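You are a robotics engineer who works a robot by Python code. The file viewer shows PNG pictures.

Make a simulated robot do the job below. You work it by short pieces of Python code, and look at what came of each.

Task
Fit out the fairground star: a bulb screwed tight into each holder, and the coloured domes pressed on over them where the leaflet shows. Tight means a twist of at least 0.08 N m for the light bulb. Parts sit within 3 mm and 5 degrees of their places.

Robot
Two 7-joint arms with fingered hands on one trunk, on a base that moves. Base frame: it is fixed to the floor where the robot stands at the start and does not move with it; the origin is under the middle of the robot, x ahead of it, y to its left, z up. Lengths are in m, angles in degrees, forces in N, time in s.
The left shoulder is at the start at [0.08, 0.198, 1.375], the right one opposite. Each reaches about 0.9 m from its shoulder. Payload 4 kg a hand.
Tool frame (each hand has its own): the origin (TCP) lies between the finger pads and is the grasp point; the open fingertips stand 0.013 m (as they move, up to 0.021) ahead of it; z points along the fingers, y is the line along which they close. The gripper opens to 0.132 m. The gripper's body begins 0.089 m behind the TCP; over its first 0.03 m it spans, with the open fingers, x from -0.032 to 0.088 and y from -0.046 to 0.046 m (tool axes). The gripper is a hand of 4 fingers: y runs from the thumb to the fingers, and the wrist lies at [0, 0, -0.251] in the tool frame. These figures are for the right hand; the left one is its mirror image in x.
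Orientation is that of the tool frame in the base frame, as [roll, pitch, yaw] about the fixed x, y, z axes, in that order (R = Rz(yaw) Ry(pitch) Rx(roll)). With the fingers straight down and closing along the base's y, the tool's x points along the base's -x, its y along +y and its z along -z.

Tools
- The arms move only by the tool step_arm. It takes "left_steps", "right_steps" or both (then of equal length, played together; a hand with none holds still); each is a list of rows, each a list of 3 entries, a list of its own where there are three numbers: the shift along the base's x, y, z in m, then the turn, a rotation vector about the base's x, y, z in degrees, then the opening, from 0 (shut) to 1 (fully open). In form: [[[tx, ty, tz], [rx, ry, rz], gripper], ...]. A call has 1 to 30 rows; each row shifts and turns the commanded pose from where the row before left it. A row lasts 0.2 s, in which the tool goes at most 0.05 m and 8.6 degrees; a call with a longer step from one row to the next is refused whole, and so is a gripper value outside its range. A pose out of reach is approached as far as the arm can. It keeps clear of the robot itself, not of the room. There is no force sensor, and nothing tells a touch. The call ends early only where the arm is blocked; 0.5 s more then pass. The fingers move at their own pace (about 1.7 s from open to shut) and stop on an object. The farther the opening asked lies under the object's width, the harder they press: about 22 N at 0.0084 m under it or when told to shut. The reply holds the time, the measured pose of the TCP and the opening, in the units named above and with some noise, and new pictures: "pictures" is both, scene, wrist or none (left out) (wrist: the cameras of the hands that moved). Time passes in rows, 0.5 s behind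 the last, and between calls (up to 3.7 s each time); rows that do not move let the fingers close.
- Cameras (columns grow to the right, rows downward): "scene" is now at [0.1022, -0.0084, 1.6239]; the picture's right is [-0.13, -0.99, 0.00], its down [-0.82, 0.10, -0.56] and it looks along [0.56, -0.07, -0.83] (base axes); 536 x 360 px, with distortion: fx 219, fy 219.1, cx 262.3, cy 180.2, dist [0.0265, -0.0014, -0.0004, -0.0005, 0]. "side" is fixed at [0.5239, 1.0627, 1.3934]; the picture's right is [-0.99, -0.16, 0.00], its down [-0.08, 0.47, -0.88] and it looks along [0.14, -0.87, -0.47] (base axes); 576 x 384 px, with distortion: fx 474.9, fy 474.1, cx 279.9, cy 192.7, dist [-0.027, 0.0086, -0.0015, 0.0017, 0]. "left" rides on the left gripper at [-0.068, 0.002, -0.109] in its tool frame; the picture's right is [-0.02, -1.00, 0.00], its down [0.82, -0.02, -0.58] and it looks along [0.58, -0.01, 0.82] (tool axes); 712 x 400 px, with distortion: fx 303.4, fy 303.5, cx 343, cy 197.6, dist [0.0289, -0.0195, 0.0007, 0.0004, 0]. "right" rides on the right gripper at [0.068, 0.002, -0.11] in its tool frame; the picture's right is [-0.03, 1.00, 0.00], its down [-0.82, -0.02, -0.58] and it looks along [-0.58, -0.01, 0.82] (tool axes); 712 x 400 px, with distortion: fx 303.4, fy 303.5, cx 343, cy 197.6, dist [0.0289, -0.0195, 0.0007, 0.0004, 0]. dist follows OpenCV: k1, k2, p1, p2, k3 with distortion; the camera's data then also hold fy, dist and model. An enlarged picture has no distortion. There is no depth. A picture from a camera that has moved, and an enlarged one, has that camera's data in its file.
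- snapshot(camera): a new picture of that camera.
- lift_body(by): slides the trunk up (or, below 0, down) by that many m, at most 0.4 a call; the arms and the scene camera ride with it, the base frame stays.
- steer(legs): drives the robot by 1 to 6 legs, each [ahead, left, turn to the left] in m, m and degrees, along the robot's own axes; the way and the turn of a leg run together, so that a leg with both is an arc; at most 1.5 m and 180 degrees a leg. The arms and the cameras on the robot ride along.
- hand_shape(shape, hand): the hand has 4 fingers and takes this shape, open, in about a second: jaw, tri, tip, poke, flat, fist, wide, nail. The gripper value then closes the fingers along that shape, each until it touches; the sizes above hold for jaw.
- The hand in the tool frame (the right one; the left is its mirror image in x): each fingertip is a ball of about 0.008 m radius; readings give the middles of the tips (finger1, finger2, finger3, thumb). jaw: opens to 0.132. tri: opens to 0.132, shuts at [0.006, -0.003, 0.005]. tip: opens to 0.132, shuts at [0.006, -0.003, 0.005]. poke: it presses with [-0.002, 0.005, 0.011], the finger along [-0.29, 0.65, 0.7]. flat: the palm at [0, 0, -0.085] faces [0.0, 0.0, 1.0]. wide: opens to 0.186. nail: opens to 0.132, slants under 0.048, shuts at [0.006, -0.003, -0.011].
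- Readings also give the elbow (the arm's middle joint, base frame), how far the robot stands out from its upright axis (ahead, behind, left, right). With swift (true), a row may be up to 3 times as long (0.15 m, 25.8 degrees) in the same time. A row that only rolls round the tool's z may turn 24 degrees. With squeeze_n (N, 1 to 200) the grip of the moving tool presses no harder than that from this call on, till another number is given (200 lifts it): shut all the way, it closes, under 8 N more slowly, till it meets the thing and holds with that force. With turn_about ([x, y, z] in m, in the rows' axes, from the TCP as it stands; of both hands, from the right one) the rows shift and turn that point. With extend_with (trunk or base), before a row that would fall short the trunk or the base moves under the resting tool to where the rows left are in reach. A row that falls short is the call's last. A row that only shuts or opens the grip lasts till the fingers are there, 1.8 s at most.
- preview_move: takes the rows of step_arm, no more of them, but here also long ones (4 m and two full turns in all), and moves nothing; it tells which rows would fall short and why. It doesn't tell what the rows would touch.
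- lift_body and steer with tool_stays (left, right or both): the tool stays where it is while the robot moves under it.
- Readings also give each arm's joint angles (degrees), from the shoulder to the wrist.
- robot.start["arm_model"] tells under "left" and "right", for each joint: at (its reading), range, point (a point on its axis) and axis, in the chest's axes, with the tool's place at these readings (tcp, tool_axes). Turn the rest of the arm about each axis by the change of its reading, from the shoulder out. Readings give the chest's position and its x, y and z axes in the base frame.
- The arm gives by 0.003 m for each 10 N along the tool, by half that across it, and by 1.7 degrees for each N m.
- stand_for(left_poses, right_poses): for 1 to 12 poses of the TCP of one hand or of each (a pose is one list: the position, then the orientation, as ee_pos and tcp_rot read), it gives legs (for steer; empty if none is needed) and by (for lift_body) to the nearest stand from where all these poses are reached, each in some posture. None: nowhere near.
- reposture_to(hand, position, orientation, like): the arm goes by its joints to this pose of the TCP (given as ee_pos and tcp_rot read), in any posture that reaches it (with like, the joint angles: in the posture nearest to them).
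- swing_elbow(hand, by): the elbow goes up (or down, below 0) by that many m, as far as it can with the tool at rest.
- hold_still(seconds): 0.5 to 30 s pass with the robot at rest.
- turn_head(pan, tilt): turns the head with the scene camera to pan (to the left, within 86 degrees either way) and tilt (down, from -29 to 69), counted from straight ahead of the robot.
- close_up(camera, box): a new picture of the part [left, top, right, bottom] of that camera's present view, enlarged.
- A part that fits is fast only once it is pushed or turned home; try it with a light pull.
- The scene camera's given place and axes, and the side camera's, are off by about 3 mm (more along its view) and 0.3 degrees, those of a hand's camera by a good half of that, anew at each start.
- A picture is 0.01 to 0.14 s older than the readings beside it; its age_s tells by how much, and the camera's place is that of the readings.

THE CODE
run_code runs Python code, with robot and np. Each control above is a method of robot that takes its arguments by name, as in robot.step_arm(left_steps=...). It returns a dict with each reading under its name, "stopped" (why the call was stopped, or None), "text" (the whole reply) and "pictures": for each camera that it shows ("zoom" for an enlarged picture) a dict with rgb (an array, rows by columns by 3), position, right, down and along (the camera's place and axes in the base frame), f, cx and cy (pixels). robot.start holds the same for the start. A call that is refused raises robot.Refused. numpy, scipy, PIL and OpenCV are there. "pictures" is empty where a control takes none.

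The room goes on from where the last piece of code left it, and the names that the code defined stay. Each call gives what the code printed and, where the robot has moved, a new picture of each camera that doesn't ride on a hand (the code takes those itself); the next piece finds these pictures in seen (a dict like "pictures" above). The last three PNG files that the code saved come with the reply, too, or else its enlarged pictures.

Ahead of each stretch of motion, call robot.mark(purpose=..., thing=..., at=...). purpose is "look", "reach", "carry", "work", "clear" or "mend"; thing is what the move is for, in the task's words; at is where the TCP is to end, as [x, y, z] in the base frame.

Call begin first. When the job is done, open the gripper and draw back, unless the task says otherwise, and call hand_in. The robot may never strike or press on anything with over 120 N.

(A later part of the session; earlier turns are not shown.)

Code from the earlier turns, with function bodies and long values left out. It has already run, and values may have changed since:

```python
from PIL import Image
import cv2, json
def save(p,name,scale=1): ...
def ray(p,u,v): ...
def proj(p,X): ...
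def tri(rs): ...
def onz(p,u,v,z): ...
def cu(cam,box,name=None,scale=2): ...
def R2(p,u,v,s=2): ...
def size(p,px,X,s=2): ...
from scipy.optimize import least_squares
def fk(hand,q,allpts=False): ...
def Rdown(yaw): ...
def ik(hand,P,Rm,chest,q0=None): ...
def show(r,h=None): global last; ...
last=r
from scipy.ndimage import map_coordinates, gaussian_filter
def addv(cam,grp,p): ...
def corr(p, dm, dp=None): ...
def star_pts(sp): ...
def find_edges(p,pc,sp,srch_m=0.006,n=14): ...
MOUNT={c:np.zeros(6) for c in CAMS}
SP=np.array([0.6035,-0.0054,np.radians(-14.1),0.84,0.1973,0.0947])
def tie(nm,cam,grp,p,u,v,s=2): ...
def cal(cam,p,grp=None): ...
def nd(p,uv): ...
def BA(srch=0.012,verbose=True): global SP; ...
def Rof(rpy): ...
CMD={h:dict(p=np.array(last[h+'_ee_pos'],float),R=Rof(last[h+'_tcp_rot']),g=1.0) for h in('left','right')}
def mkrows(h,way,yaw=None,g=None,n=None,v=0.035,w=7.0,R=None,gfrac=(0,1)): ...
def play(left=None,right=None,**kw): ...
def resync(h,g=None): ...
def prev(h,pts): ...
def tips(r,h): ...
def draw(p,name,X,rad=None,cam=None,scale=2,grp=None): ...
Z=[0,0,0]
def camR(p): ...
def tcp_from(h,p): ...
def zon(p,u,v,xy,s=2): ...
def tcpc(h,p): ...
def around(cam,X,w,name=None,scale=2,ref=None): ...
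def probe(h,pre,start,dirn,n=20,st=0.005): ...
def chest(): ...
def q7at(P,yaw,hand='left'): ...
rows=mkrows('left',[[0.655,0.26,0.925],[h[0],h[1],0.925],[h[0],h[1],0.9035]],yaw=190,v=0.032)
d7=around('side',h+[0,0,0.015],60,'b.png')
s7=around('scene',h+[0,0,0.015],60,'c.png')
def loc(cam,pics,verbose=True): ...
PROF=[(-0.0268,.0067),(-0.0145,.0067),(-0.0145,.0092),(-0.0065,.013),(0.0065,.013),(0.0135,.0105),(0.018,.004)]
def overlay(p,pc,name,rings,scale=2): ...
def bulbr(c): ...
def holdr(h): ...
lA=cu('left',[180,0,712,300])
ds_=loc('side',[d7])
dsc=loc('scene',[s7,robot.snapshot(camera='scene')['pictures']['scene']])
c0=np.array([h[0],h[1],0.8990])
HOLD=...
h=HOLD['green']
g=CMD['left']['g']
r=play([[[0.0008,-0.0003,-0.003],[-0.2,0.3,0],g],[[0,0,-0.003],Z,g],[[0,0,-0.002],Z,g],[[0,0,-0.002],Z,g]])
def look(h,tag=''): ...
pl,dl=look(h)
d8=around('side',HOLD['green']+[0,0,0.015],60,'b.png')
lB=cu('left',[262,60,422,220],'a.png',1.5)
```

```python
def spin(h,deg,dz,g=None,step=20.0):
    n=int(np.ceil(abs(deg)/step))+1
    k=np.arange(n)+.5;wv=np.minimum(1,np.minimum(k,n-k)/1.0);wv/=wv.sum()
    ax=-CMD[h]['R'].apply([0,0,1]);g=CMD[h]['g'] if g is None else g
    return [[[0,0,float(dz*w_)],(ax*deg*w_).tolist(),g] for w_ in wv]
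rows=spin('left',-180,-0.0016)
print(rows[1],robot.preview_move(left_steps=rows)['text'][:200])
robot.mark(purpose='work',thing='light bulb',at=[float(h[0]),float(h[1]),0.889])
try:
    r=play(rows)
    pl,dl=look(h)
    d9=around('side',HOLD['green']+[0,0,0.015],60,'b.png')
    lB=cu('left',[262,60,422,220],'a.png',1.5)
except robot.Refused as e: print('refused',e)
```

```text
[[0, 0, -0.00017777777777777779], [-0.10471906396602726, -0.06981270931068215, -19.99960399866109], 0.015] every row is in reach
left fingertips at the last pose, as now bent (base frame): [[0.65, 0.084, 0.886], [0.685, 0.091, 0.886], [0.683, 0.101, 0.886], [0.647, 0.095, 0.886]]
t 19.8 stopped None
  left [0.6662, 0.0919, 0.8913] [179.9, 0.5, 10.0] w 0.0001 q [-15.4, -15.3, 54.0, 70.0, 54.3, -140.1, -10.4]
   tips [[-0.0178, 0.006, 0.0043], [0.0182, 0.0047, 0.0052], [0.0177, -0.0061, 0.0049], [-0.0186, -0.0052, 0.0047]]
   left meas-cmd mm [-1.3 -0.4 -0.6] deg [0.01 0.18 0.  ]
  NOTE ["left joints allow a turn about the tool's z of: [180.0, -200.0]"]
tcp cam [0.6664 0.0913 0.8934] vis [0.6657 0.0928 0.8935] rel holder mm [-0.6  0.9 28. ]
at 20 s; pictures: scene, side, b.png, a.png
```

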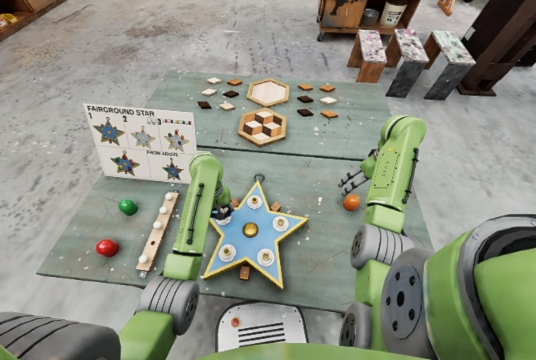

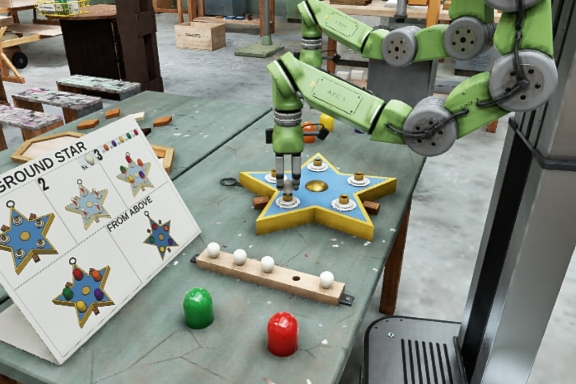

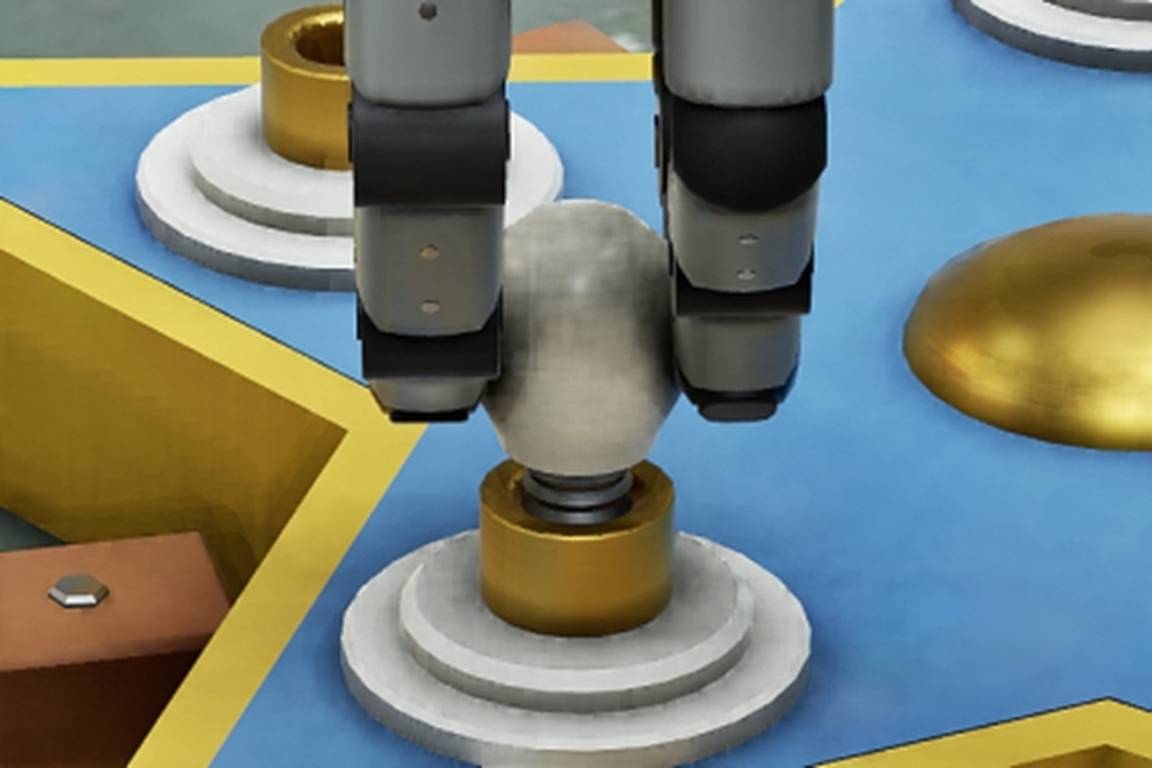

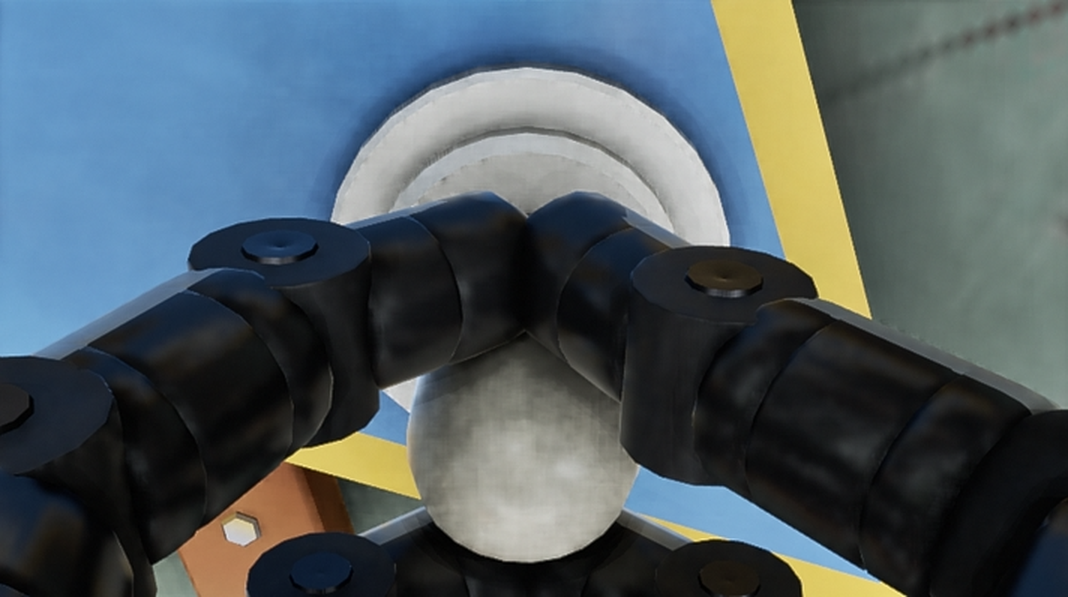

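```python
def bulbtop(p,h):
    """height (on the holder's axis) of the bulb's upper outline in a side close-up, and of the neck's lower outline"""
    pc=cal('side',p);rgb=np.asarray(p['rgb'],float);zs=np.arange(0.0,0.06,0.00005);out=[]
    for off in(-0.001,0,0.001):
        uv=proj(pc,np.array(h)+np.array(pc['right'])*off+zs[:,None]*[0,0,1])
        out.append([map_coordinates(rgb[...,c],[uv[:,1],uv[:,0]],order=1) for c in range(3)])
    o=np.mean(out,0);o=gaussian_filter(o,(0,3));gr=np.abs(np.gradient(o,axis=1)).sum(0)
    from scipy.signal import find_peaks
    pk,_=find_peaks(gr,height=2.0,distance=10)
    return [(round(zs[i]*1000,2),round(gr[i],1)) for i in pk]
for p in(d7,d8,d9): print(bulbtop(p,h))
r=play(spin('left',-150,-0.0011))
pl,dl=look(h)
d10=around('side',h+[0,0,0.015],60,'b.png');print(bulbtop(d10,h))
lB=cu('left',[262,60,422,220],'a.png',1.5)
```

```text
[(np.float64(1.1), np.float64(2.8)), (np.float64(2.55), np.float64(36.5)), (np.float64(4.4), np.float64(23.2)), (np.float64(5.45), np.float64(20.2)), (np.float64(7.3), np.float64(21.3)), (np.float64(8.3), np.float64(15.5)), (np.float64(9.0), np.float64(6.3)), (np.float64(9.8), np.float64(7.5)), (np.float64(11.2), np.float64(7.9)), (np.float64(11.8), np.float64(2.9)), (np.float64(12.55), np.float64(24.8)), (np.float64(13.4), np.float64(2.6)), (np.float64(35.45), np.float64(2.1)), (np.float64(36.55), np.float64(2.1)), (np.float64(37.4), np.float64(4.7)), (np.float64(49.3), np.float64(5.1)), (np.float64(50.05), np.float64(10.9)), (np.float64(55.75), np.float64(15.8)), (np.float64(59.4), np.float64(8.7))]
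[(np.float64(0.35), np.float64(8.3)), (np.float64(1.4), np.float64(14.9)), (np.float64(3.0), np.float64(2.6)), (np.float64(3.75), np.float64(22.7)), (np.float64(20.7), np.float64(2.3)), (np.float64(27.65), np.float64(3.0)), (np.float64(29.15), np.float64(3.8)), (np.float64(35.05), np.float64(3.4)), (np.float64(40.6), np.float64(4.9)), (np.float64(41.45), np.float64(20.5)), (np.float64(55.75), np.float64(14.7)), (np.float64(59.45), np.float64(10.7))]
[(np.float64(0.2), np.float64(9.3)), (np.float64(0.95), np.float64(5.6)), (np.float64(1.75), np.float64(3.1)), (np.float64(2.45), np.float64(27.2)), (np.float64(3.1), np.float64(2.3)), (np.float64(27.6), np.float64(4.1)), (np.float64(29.6), np.float64(2.2)), (np.float64(39.5), np.float64(8.0)), (np.float64(40.1), np.float64(21.2)), (np.float64(40.6), np.float64(2.7)), (np.float64(55.8), np.float64(14.7)), (np.float64(59.45), np.float64(10.0))]
t 22.1 stopped None
  left [0.6658, 0.0924, 0.8899] [179.5, -0.4, -140.1] w 0.0001 q [-15.6, -4.3, 31.7, 86.8, 64.3, -153.0, -150.1]
   tips [[-0.0179, 0.0062, 0.006], [0.0182, 0.0047, 0.0052], [0.018, -0.0062, 0.0064], [-0.0186, -0.0052, 0.0047]]
   left meas-cmd mm [-1.7  0.1 -0.9] deg [ 0.33  0.33 -0.1 ]
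  NOTE ["left joints allow a turn about the tool's z of: [30.0, -350.0]"]
tcp cam [0.6663 0.093  0.8915] vis [0.6663 0.0916 0.8924] rel holder mm [ 0.1 -0.2 26.9]
[(np.float64(0.2), np.float64(2.1)), (np.float64(1.3), np.float64(21.7)), (np.float64(7.05), np.float64(2.3)), (np.float64(10.05), np.float64(2.6)), (np.float64(11.9), np.float64(4.1)), (np.float64(13.0), np.float64(9.9)), (np.float64(18.35), np.float64(16.1)), (np.float64(33.65), np.float64(2.9)), (np.float64(35.15), np.float64(6.3)), (np.float64(35.95), np.float64(2.4)), (np.float64(50.55), np.float64(8.9)), (np.float64(51.5), np.float64(2.2))]
at 22 s; pictures: scene, side, b.png, a.png
```

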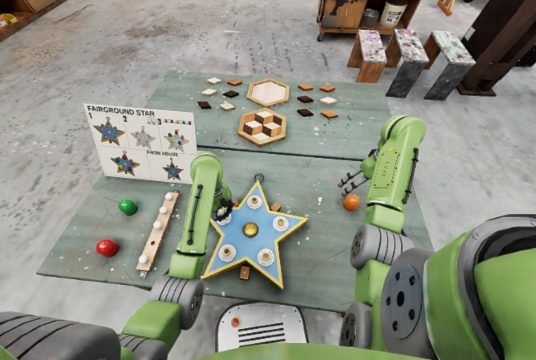

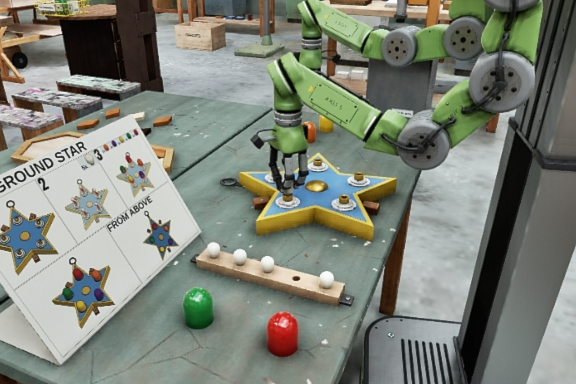

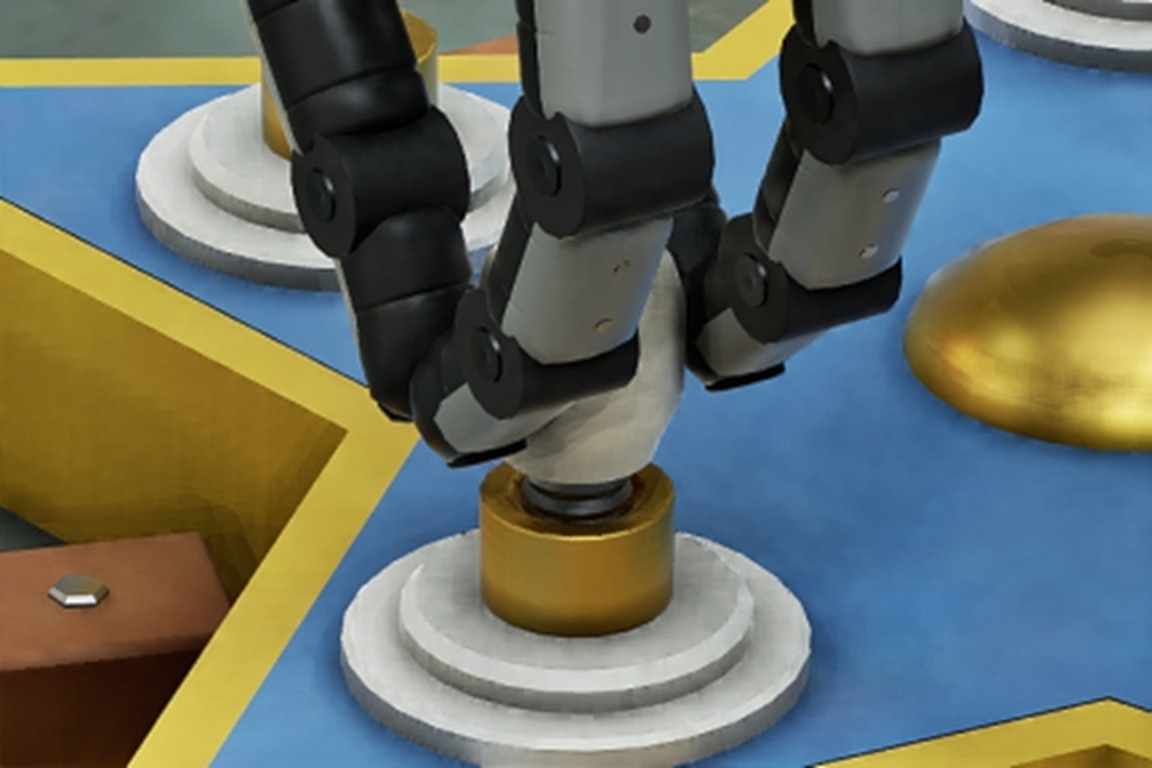

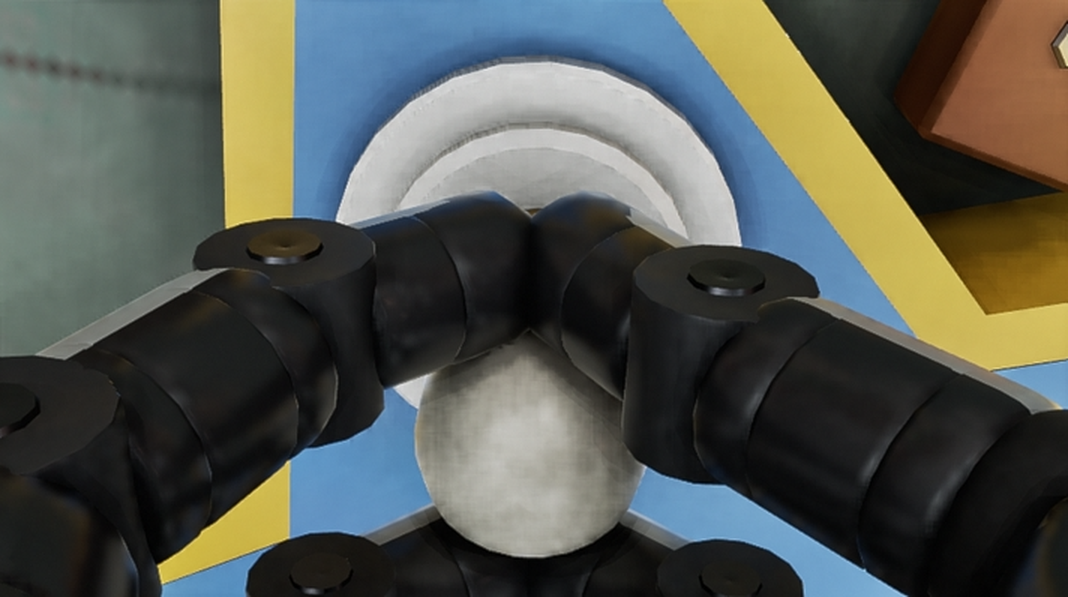

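```python
def neck(p,h):
    pc=cal('side',p);rgb=np.asarray(p['rgb'],float);zs=np.arange(-0.009,0.016,0.00005);out=[]
    for off in(-0.0015,-0.0007,0,0.0007,0.0015):
        uv=proj(pc,np.array(h)+np.array(pc['right'])*off+zs[:,None]*[0,0,1])
        out.append([map_coordinates(rgb[...,c],[uv[:,1],uv[:,0]],order=1) for c in range(3)])
    o=gaussian_filter(np.mean(out,0),(0,3));gr=np.gradient(o,axis=1).sum(0)
    from scipy.signal import find_peaks
    pk,_=find_peaks(gr,height=4.0,distance=10)
    return [(round(float(zs[i]*1000),2),int(gr[i])) for i in pk]
GO=0.16;GC=0.015
rows=[[Z,Z,GO]]+spin('left',330,0.0,g=GO,step=23.6)+[[Z,Z,GC]]
print(len(rows),robot.preview_move(left_steps=rows)['text'][:200])
r=play(rows);print(r['chest position'],r['left_elbow'])
pl,dl=look(h)
d11=around('side',h+[0,0,0.015],60,'b.png');print(neck(d10,h),neck(d11,h))
lB=cu('left',[262,60,422,220],'a.png',1.5)
```

```text
17 every row is in reach
left fingertips at the last pose, as now bent (base frame): [[0.683, 0.102, 0.884], [0.648, 0.094, 0.885], [0.65, 0.083, 0.884], [0.686, 0.091, 0.885]]
t 27.9 stopped None
  left [0.6668, 0.0915, 0.89] [179.9, -0.4, -169.9] w 0.0001 q [-15.5, -29.2, 90.2, 33.6, 39.0, -116.5, 154.8]
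   tips [[-0.0183, 0.0051, 0.0033], [0.0182, 0.0047, 0.0052], [0.0175, -0.0067, 0.0051], [-0.0171, -0.0071, 0.0052]]
   left meas-cmd mm [-0.7 -0.8 -0.8] deg [0.23 0.11 0.1 ]
  NOTE ["left joints allow a turn about the tool's z of: [360.0, -20.0]"]
[0.2133, -0.0014, 1.3498] [0.3705, 0.1749, 1.1526]
tcp cam [0.667  0.0919 0.8897] vis [0.6667 0.0913 0.8916] rel holder mm [ 0.4 -0.6 26.1]
[(-6.55, 20), (-2.9, 13), (-0.15, 7), (1.3, 21)] [(-6.55, 23), (-4.3, 11), (-2.9, 18), (-0.2, 6), (1.3, 27)]
at 28 s; pictures: scene, side, b.png, a.png
```

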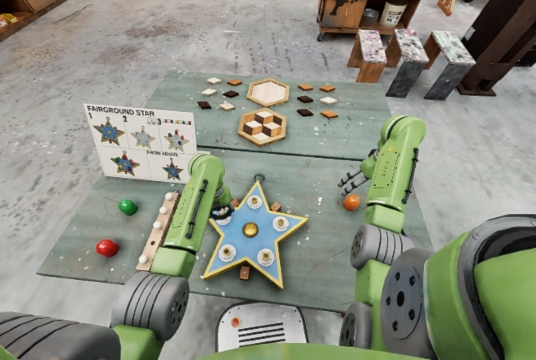

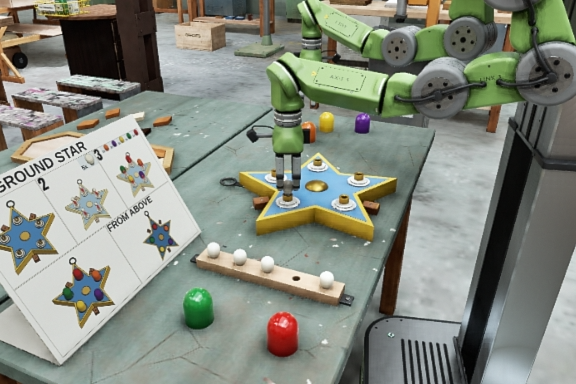

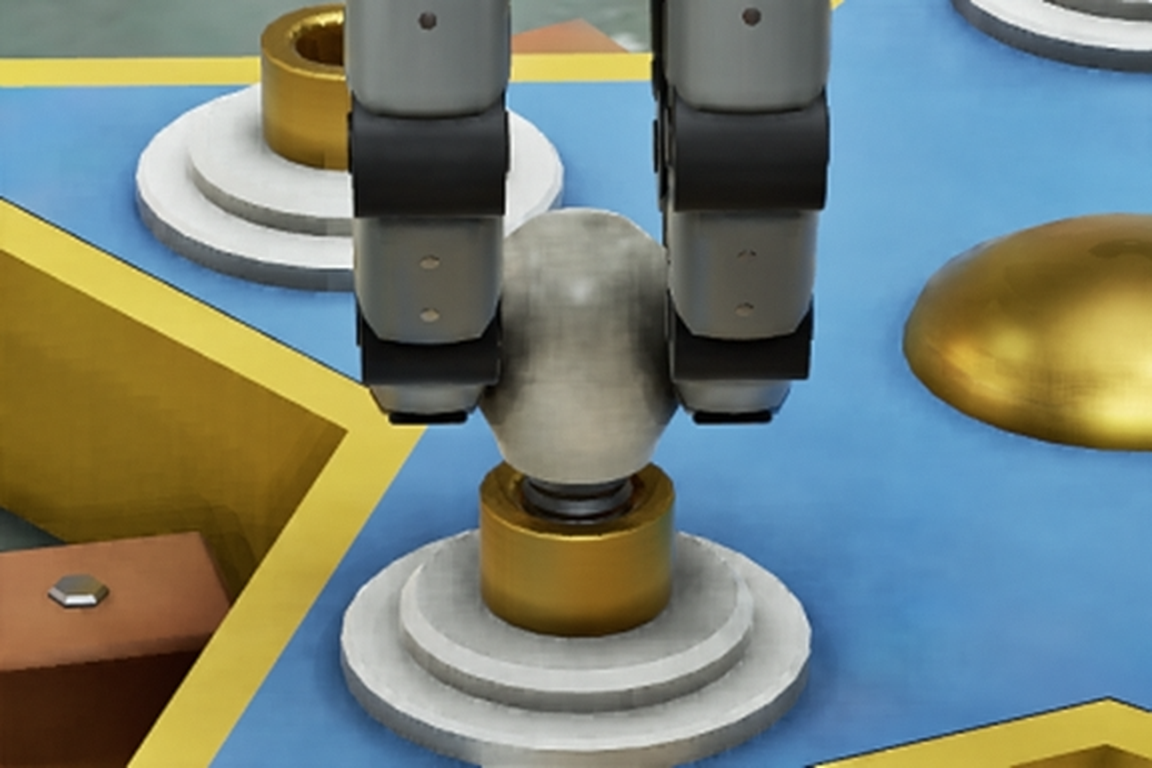

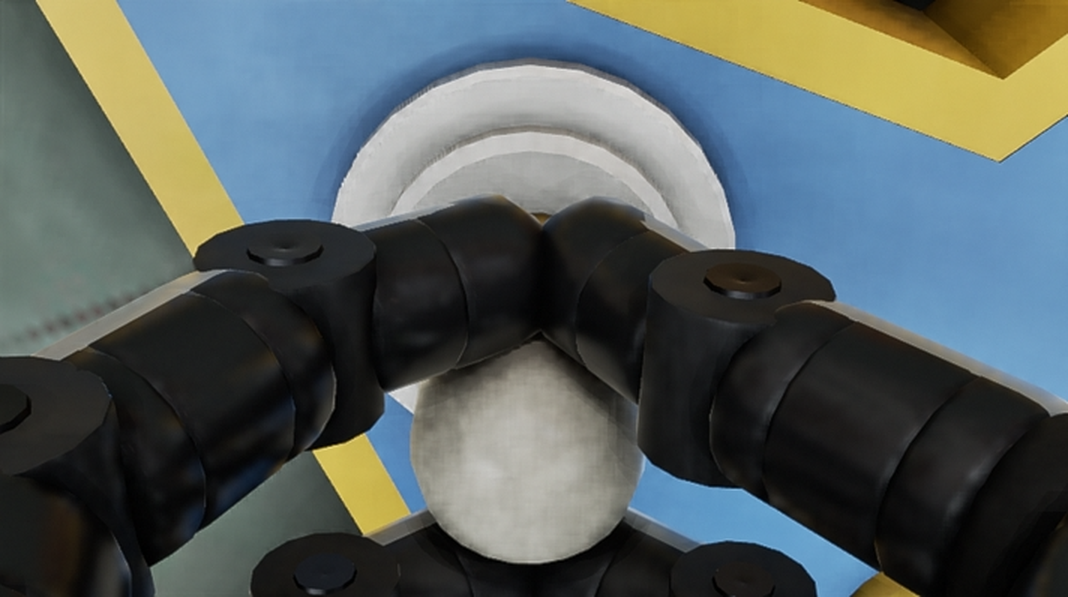

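```python
def look(h,verbose=True):
    pl=robot.snapshot(camera='left')['pictures']['left'];d=loc('left',[pl],False);q=corr(pl,np.zeros(6),d);t=tcpc('left',q)
    Rt=tcp_from('left',q)[1];dev=np.degrees((Rt*CMD['left']['R'].inv()).as_rotvec())
    dev2=np.degrees((tcp_from('left',pl)[1]*CMD['left']['R'].inv()).as_rotvec())
    if verbose: print('vis tcp rel holder mm',np.round((t-h)*1000,1),'dev vis',np.round(dev,2),'dev reading',np.round(dev2,2))
    return pl,t
look(h)
r=play(spin('left',-165,-0.0012))
pl,t=look(h)
d12=around('side',h+[0,0,0.015],60,'b.png');print(neck(d12,h))
lB=cu('left',[262,60,422,220],'a.png',1.5)
```

```text
vis tcp rel holder mm [ 0.4 -0.6 26.2] dev vis [0.32 0.21 0.28] dev reading [0.27 0.01 0.32]
t 30.4 stopped None
  left [0.6667, 0.0927, 0.8887] [179.9, 0.7, 24.9] w 0.0001 q [-15.2, -23.3, 72.5, 52.7, 46.5, -128.3, -3.8]
   tips [[-0.018, 0.0049, 0.0051], [0.0182, 0.004, 0.0052], [0.0175, -0.0067, 0.0051], [-0.0187, -0.0057, 0.0045]]
   left meas-cmd mm [-0.8  0.4 -0.9] deg [-0.19  0.29 -0.1 ]
  NOTE ["left joints allow a turn about the tool's z of: [190.0, -180.0]"]
vis tcp rel holder mm [-0.6  1.  25.6] dev vis [-0.18  0.37  0.04] dev reading [-0.21  0.37  0.07]
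[(-6.55, 22), (-4.1, 13), (-1.25, 4), (0.1, 20)]
at 30 s; pictures: scene, side, b.png, a.png
```

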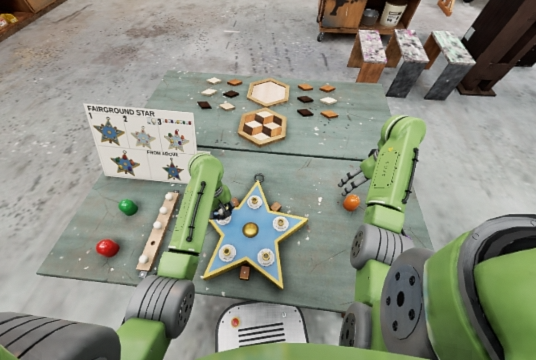

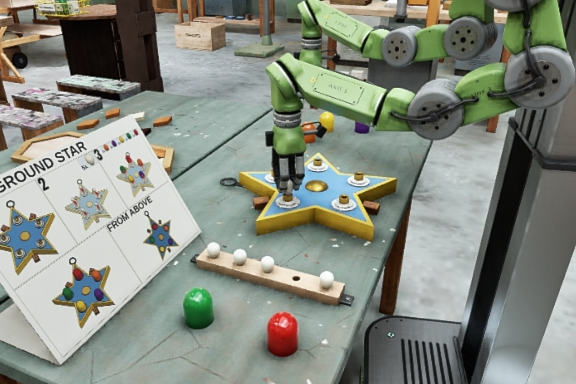

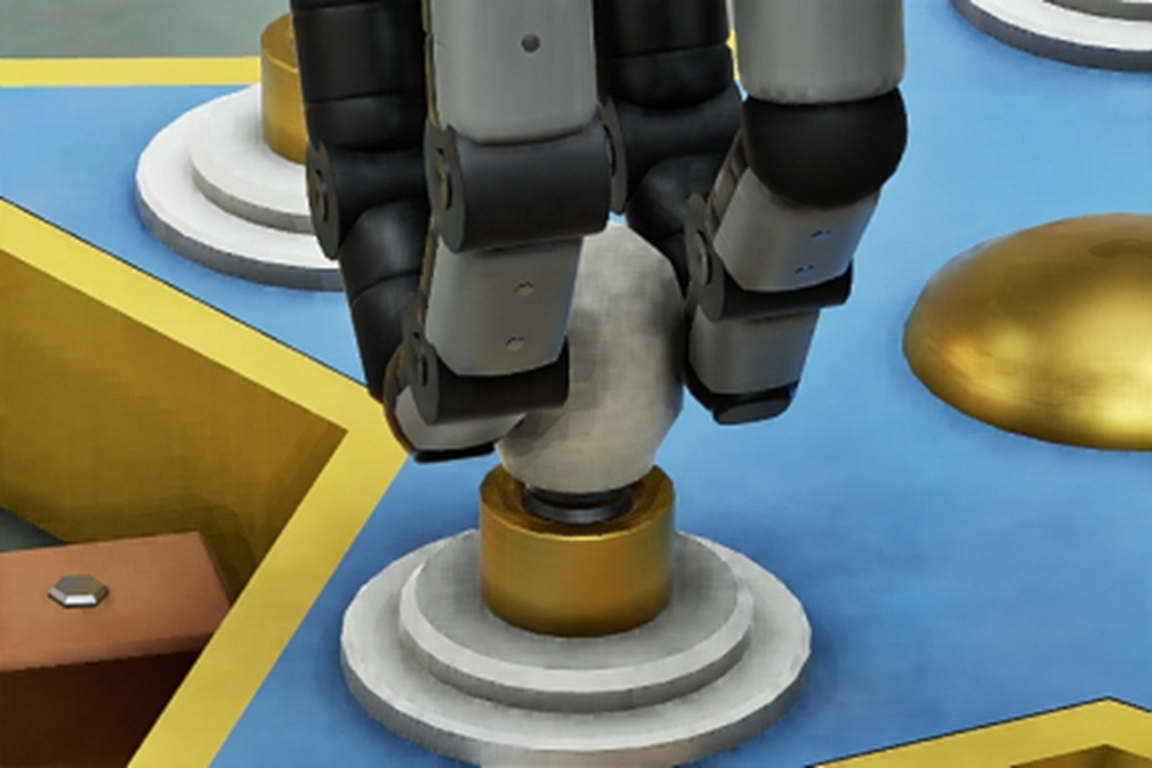

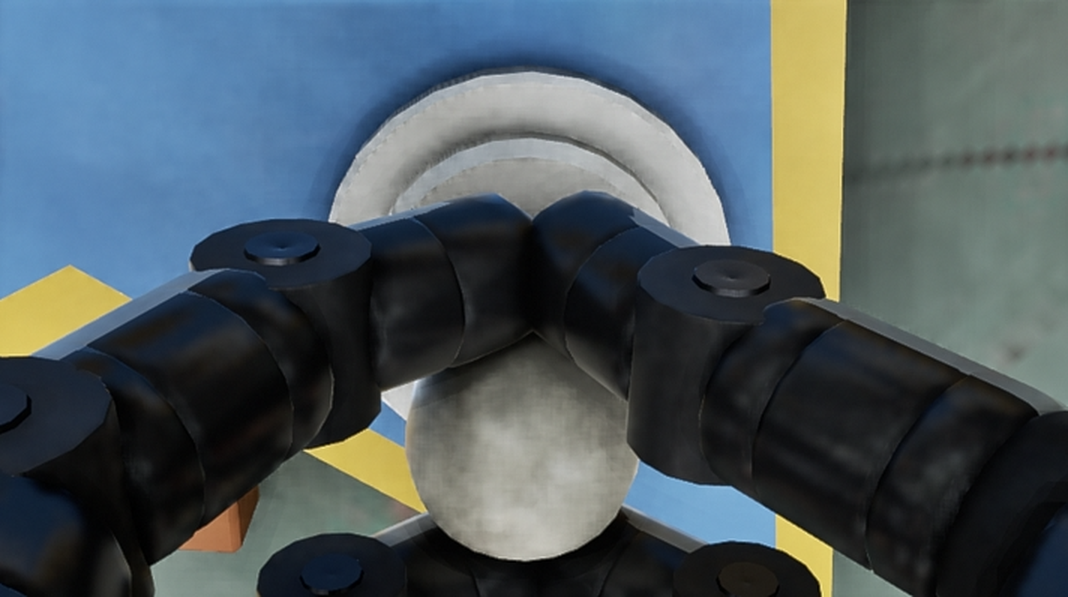

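```python
r=play(spin('left',-165,-0.0012))
pl,t=look(h)
d13=around('side',h+[0,0,0.015],60,'b.png');print(neck(d13,h))
lB=cu('left',[262,60,422,220],'a.png',1.5)
```

```text
t 32.8 stopped None
  left [0.6666, 0.0927, 0.8887] [179.7, -0.2, -139.8] w 0.0001 q [-15.6, -13.2, 49.5, 73.3, 55.3, -141.9, -158.8]
   tips [[-0.018, 0.0049, 0.0051], [0.018, 0.0032, 0.0052], [0.0175, -0.0067, 0.0051], [-0.0187, -0.0057, 0.0045]]
   left meas-cmd mm [-0.9  0.4  0.3] deg [0.3  0.05 0.2 ]
  NOTE ["left joints allow a turn about the tool's z of: [20.0, -350.0]"]
vis tcp rel holder mm [ 0.2 -0.1 24.8] dev vis [0.34 0.12 0.69] dev reading [0.43 0.2  0.39]
[(-6.55, 19), (-4.2, 5), (-1.15, 15), (15.75, 7)]
at 33 s; pictures: scene, side, b.png, a.png
```

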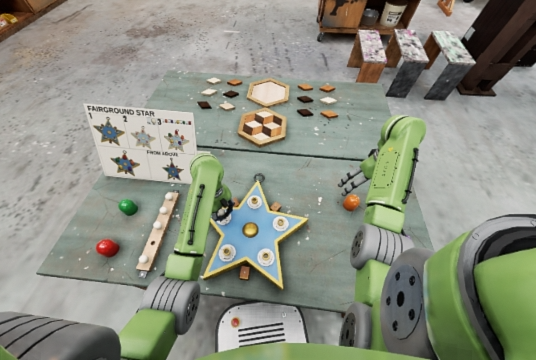

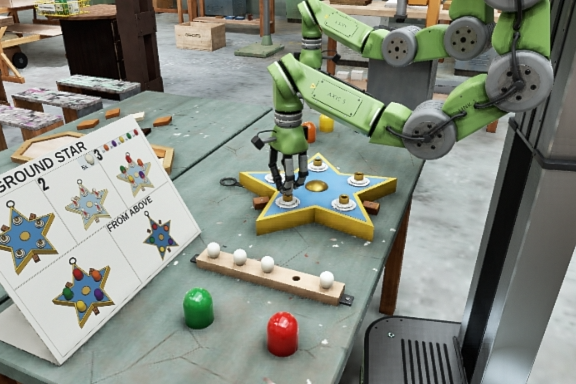

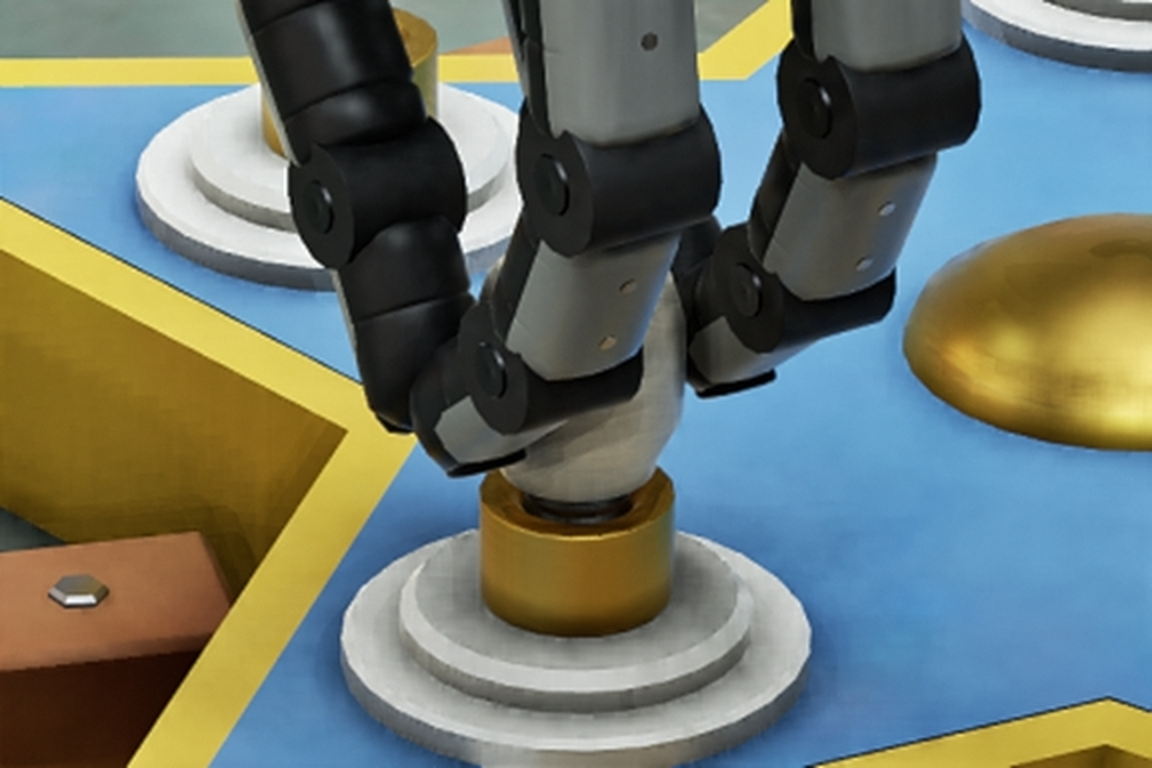

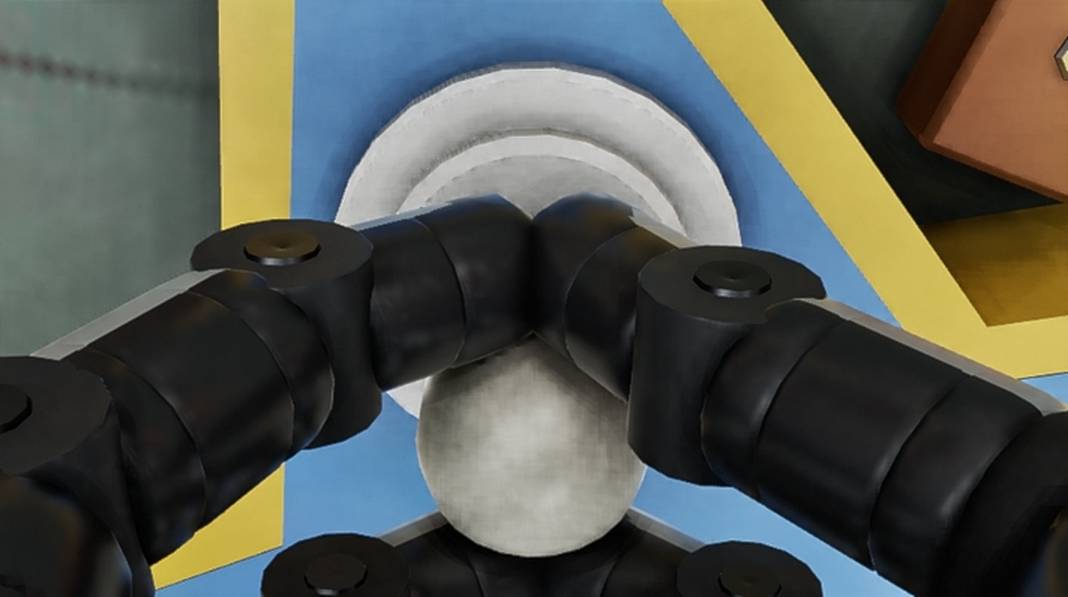

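```python
rows=[[Z,Z,GO]]+spin('left',330,0.0,g=GO,step=23.6)+[[Z,Z,GC]]
r=play(rows);pl,t=look(h)
d14=around('side',h+[0,0,0.015],60);print(neck(d14,h));lB0=cu('left',[262,60,422,220],'c.png',1.5)
r=play(spin('left',-90,-0.0006))
pl,t=look(h)
d15=around('side',h+[0,0,0.015],60,'b.png');print(neck(d15,h))
lB=cu('left',[262,60,422,220],'a.png',1.5)
```

```text
t 38.3 stopped None
  left [0.6666, 0.0918, 0.8893] [-179.8, -0.5, -169.7] w 0.0001 q [-15.3, -30.2, 96.4, 25.0, 36.6, -111.6, 152.0]
   tips [[-0.0177, 0.0059, 0.0063], [0.0182, 0.0062, 0.0052], [0.018, -0.0064, 0.0048], [-0.0188, -0.0055, 0.0044]]
   left meas-cmd mm [-0.9 -0.5  0.9] deg [-0.08  0.16  0.3 ]
  NOTE ["left joints allow a turn about the tool's z of: [360.0, -20.0]"]
vis tcp rel holder mm [ 0.4 -0.3 24.8] dev vis [0.11 0.22 0.26] dev reading [ 0.02 -0.01  0.45]
[(-6.55, 24), (-4.2, 10), (-1.15, 20)]
t 40.0 stopped None
  left [0.6665, 0.0917, 0.889] [-179.9, 0.1, 99.8] w 0.0001 q [-15.4, -29.2, 88.2, 36.4, 39.5, -117.3, 64.7]
   tips [[-0.0177, 0.0059, 0.0063], [0.0176, 0.0051, 0.0051], [0.018, -0.0064, 0.0048], [-0.0197, -0.0039, 0.0051]]
   left meas-cmd mm [-1.  -0.6  1.2] deg [ 0.08 -0.22 -0.2 ]
  NOTE ["left joints allow a turn about the tool's z of: [260.0, -110.0]"]
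vis tcp rel holder mm [-1.  -0.3 23.8] dev vis [ 0.17 -0.07  0.57] dev reading [ 0.02 -0.06 -0.01]
[(-6.55, 13), (-3.1, 4)]
at 40 s; pictures: scene, side, c.png, b.png, a.png
```

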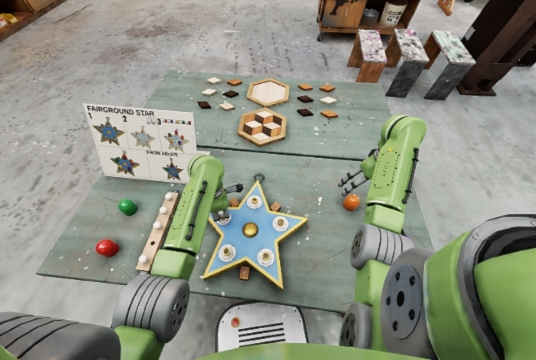

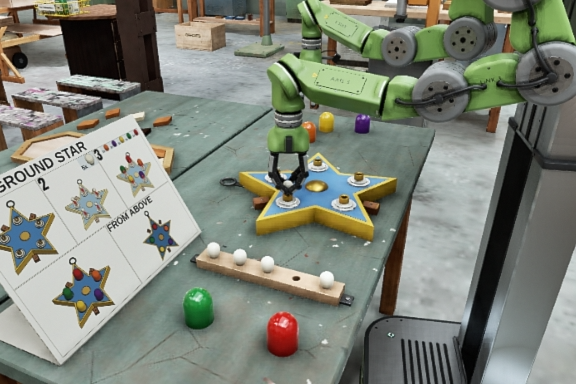

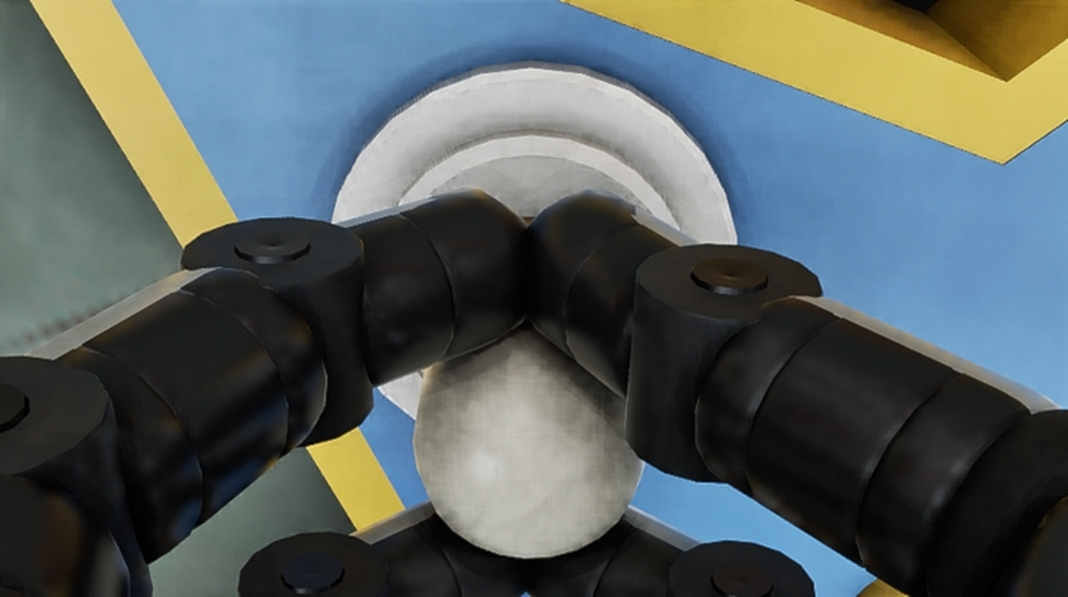

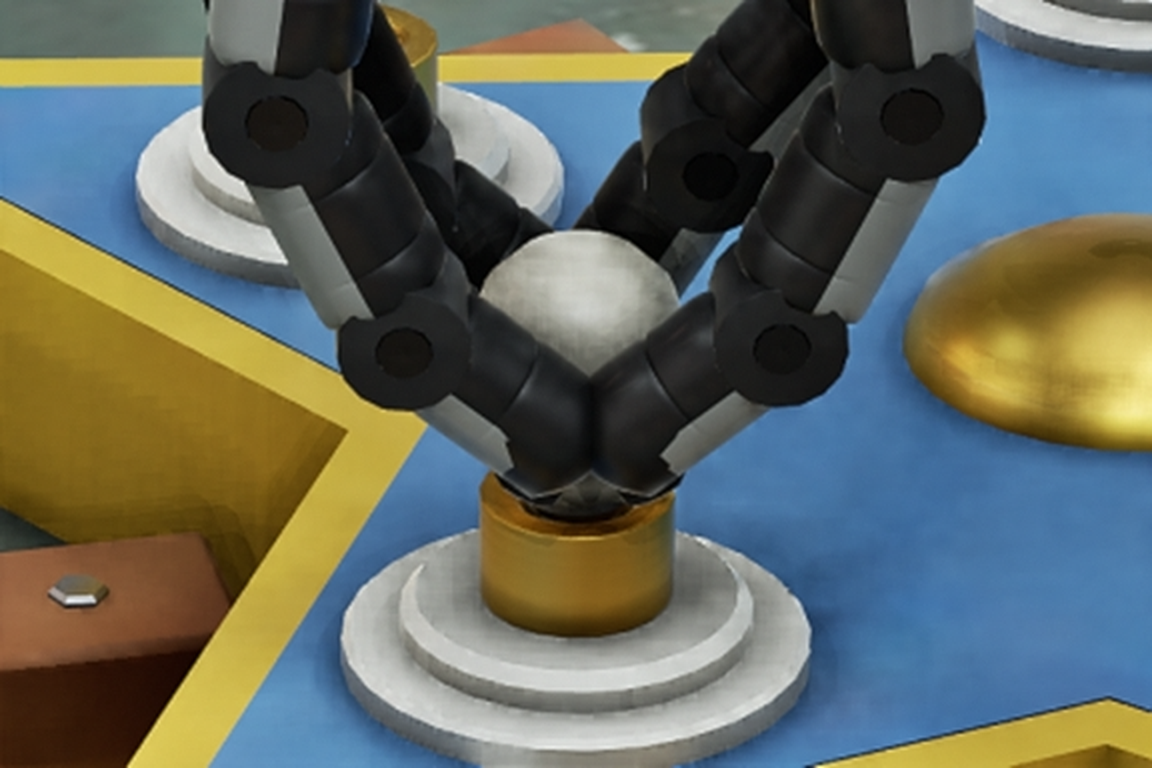

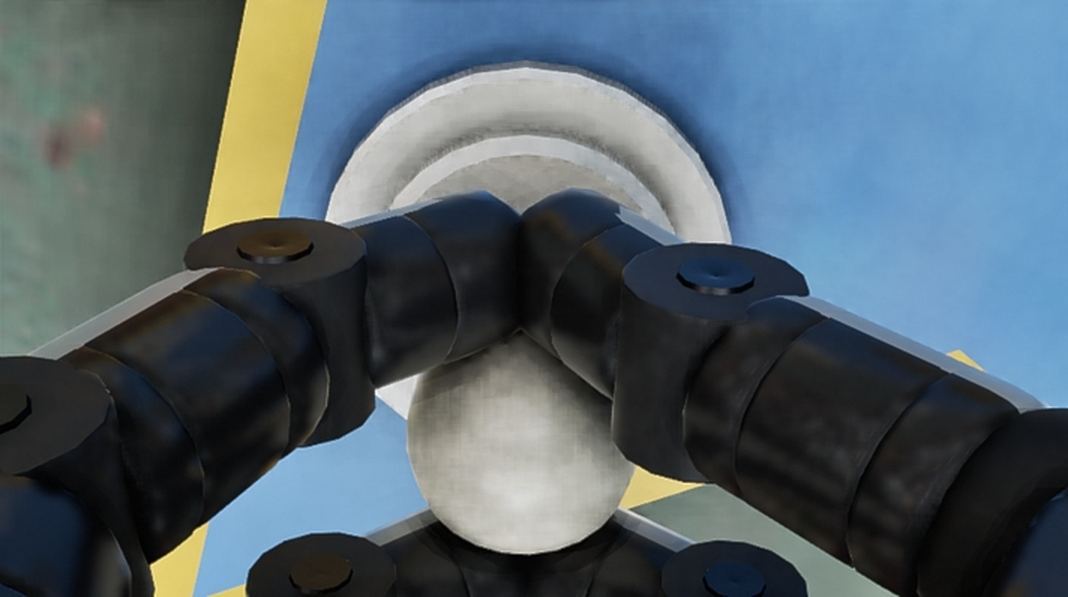

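```python
def top(p,h,lo=0.030,hi=0.043):
    pc=cal('side',p);rgb=np.asarray(p['rgb'],float);zs=np.arange(lo,hi,0.00005);out=[]
    for off in(-0.002,-0.001,0,0.001,0.002):
        uv=proj(pc,np.array(h)+np.array(pc['right'])*off+zs[:,None]*[0,0,1])
        out.append([map_coordinates(rgb[...,c],[uv[:,1],uv[:,0]],order=1) for c in range(3)])
    o=gaussian_filter(np.mean(out,0),(0,3));gr=np.abs(np.gradient(o,axis=1)).sum(0);i=np.argmax(gr)
    return round(float(zs[i]*1000),2),int(gr[i])
print([top(p,h) for p in(d8,d9,d11,d14,d15)])
r=play(spin('left',-90,-0.0006))
pl,t=look(h)
d16=around('side',h+[0,0,0.015],60,'b.png');print(neck(d16,h),top(d16,h))
lB=cu('left',[262,60,422,220],'a.png',1.5)
```

```text
[(41.4, 17), (40.1, 19), (38.95, 16), (36.6, 10), (35.85, 35)]
t 42.2 stopped None
  left [0.6663, 0.0921, 0.8866] [179.6, 0.5, 10.1] w 0.0001 q [-15.2, -25.8, 78.1, 47.2, 43.7, -123.9, -21.4]
   tips [[-0.0178, 0.0069, 0.006], [0.0176, 0.0051, 0.0051], [0.018, -0.0064, 0.0048], [-0.0197, -0.0039, 0.0051]]
   left meas-cmd mm [-1.2 -0.2 -0.6] deg [-0.28  0.12  0.1 ]
  NOTE ["left joints allow a turn about the tool's z of: [170.0, -200.0]"]
vis tcp rel holder mm [-0.4  1.1 23.6] dev vis [-0.2   0.13  0.14] dev reading [-0.18  0.21  0.17]
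[(-6.55, 23), (-3.7, 4), (-2.45, 15)] (35.2, 13)
at 42 s; pictures: scene, side, b.png, a.png
```

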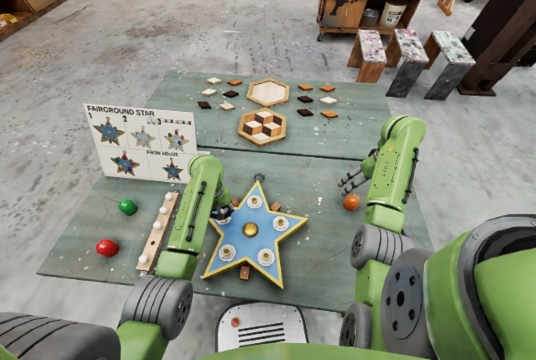

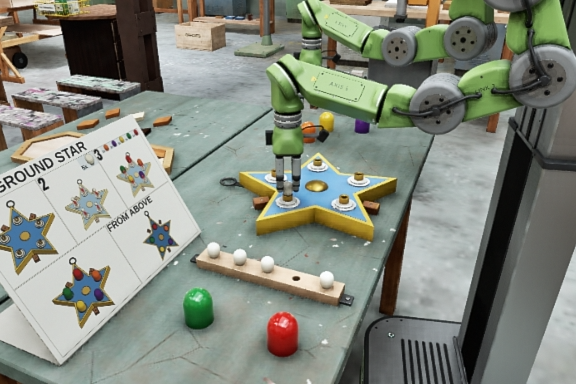

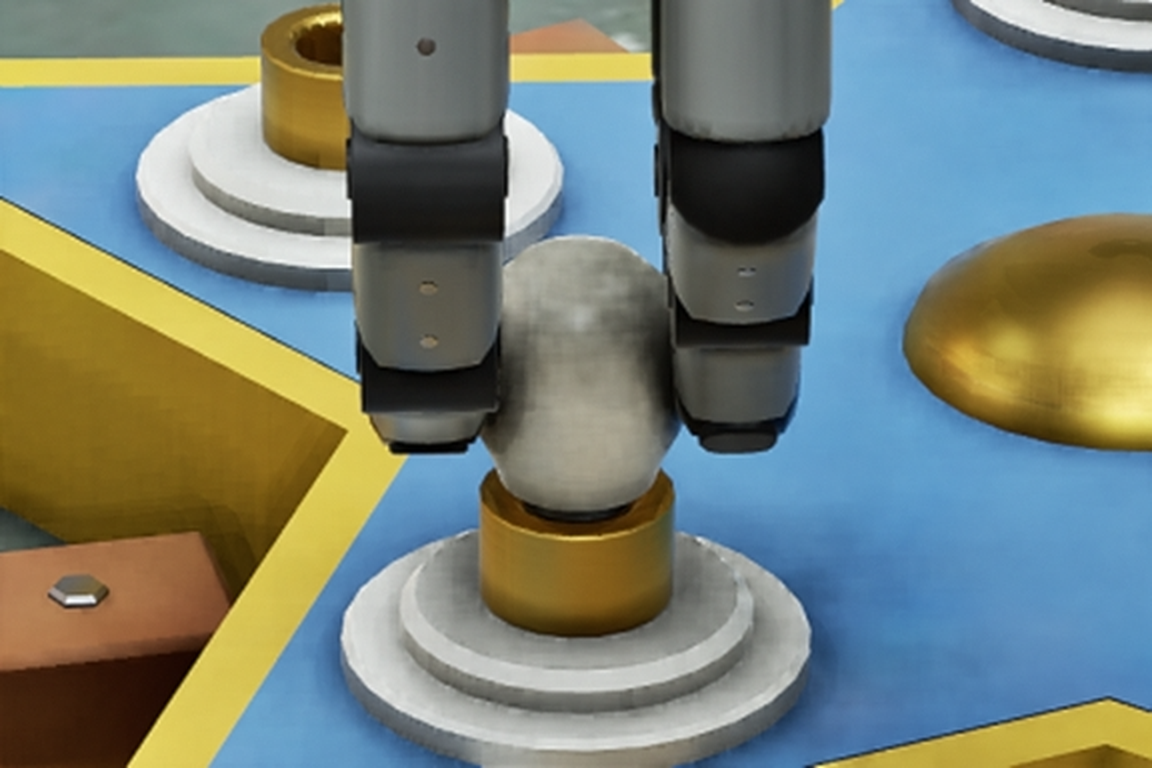

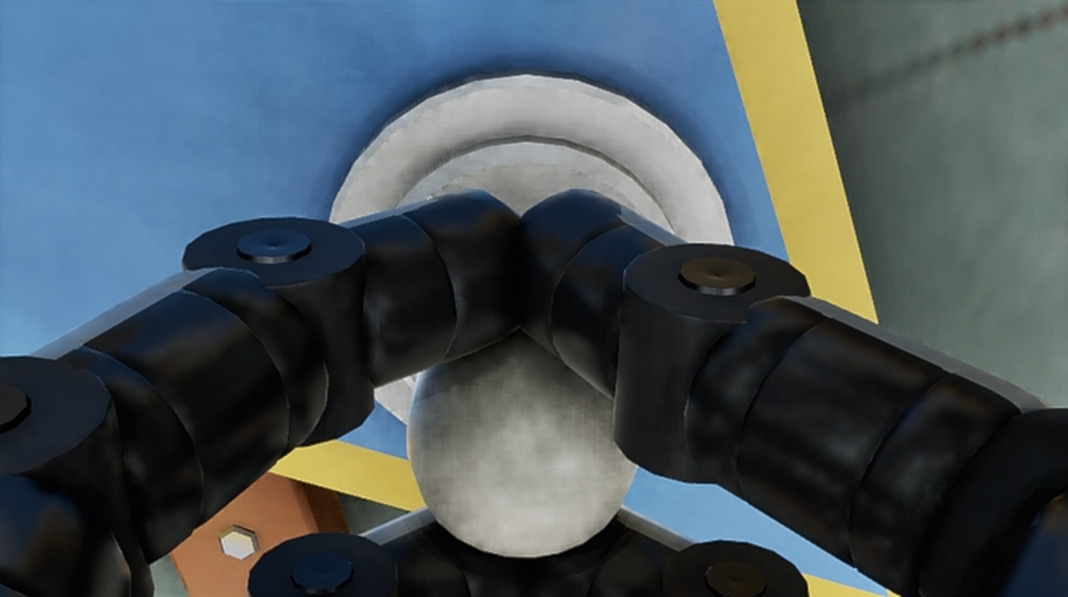

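```python
r=play(spin('left',-140,-0.0009))
pl,t=look(h)
d17=around('side',h+[0,0,0.015],60,'b.png');print(neck(d17,h),top(d17,h))
lB=cu('left',[262,60,422,220],'a.png',1.5)
```

```text
t 44.2 stopped None
  left [0.6675, 0.0923, 0.886] [179.4, 0.0, -130.1] w 0.0001 q [-15.6, -17.8, 59.2, 64.7, 50.5, -135.5, -153.6]
   tips [[-0.0181, 0.0058, 0.0062], [0.0176, 0.0051, 0.0051], [0.018, -0.0064, 0.0048], [-0.0197, -0.0039, 0.0051]]
   left meas-cmd mm [ 0.   0.  -0.3] deg [ 0.59  0.16 -0.1 ]
  NOTE ["left joints allow a turn about the tool's z of: [30.0, -340.0]"]
vis tcp rel holder mm [ 0.4  0.  22.1] dev vis [0.49 0.25 0.25] dev reading [0.56 0.12 0.22]
[(-6.6, 8), (-3.5, 9), (15.7, 7)] (34.05, 9)
at 44 s; pictures: scene, side, b.png, a.png
```

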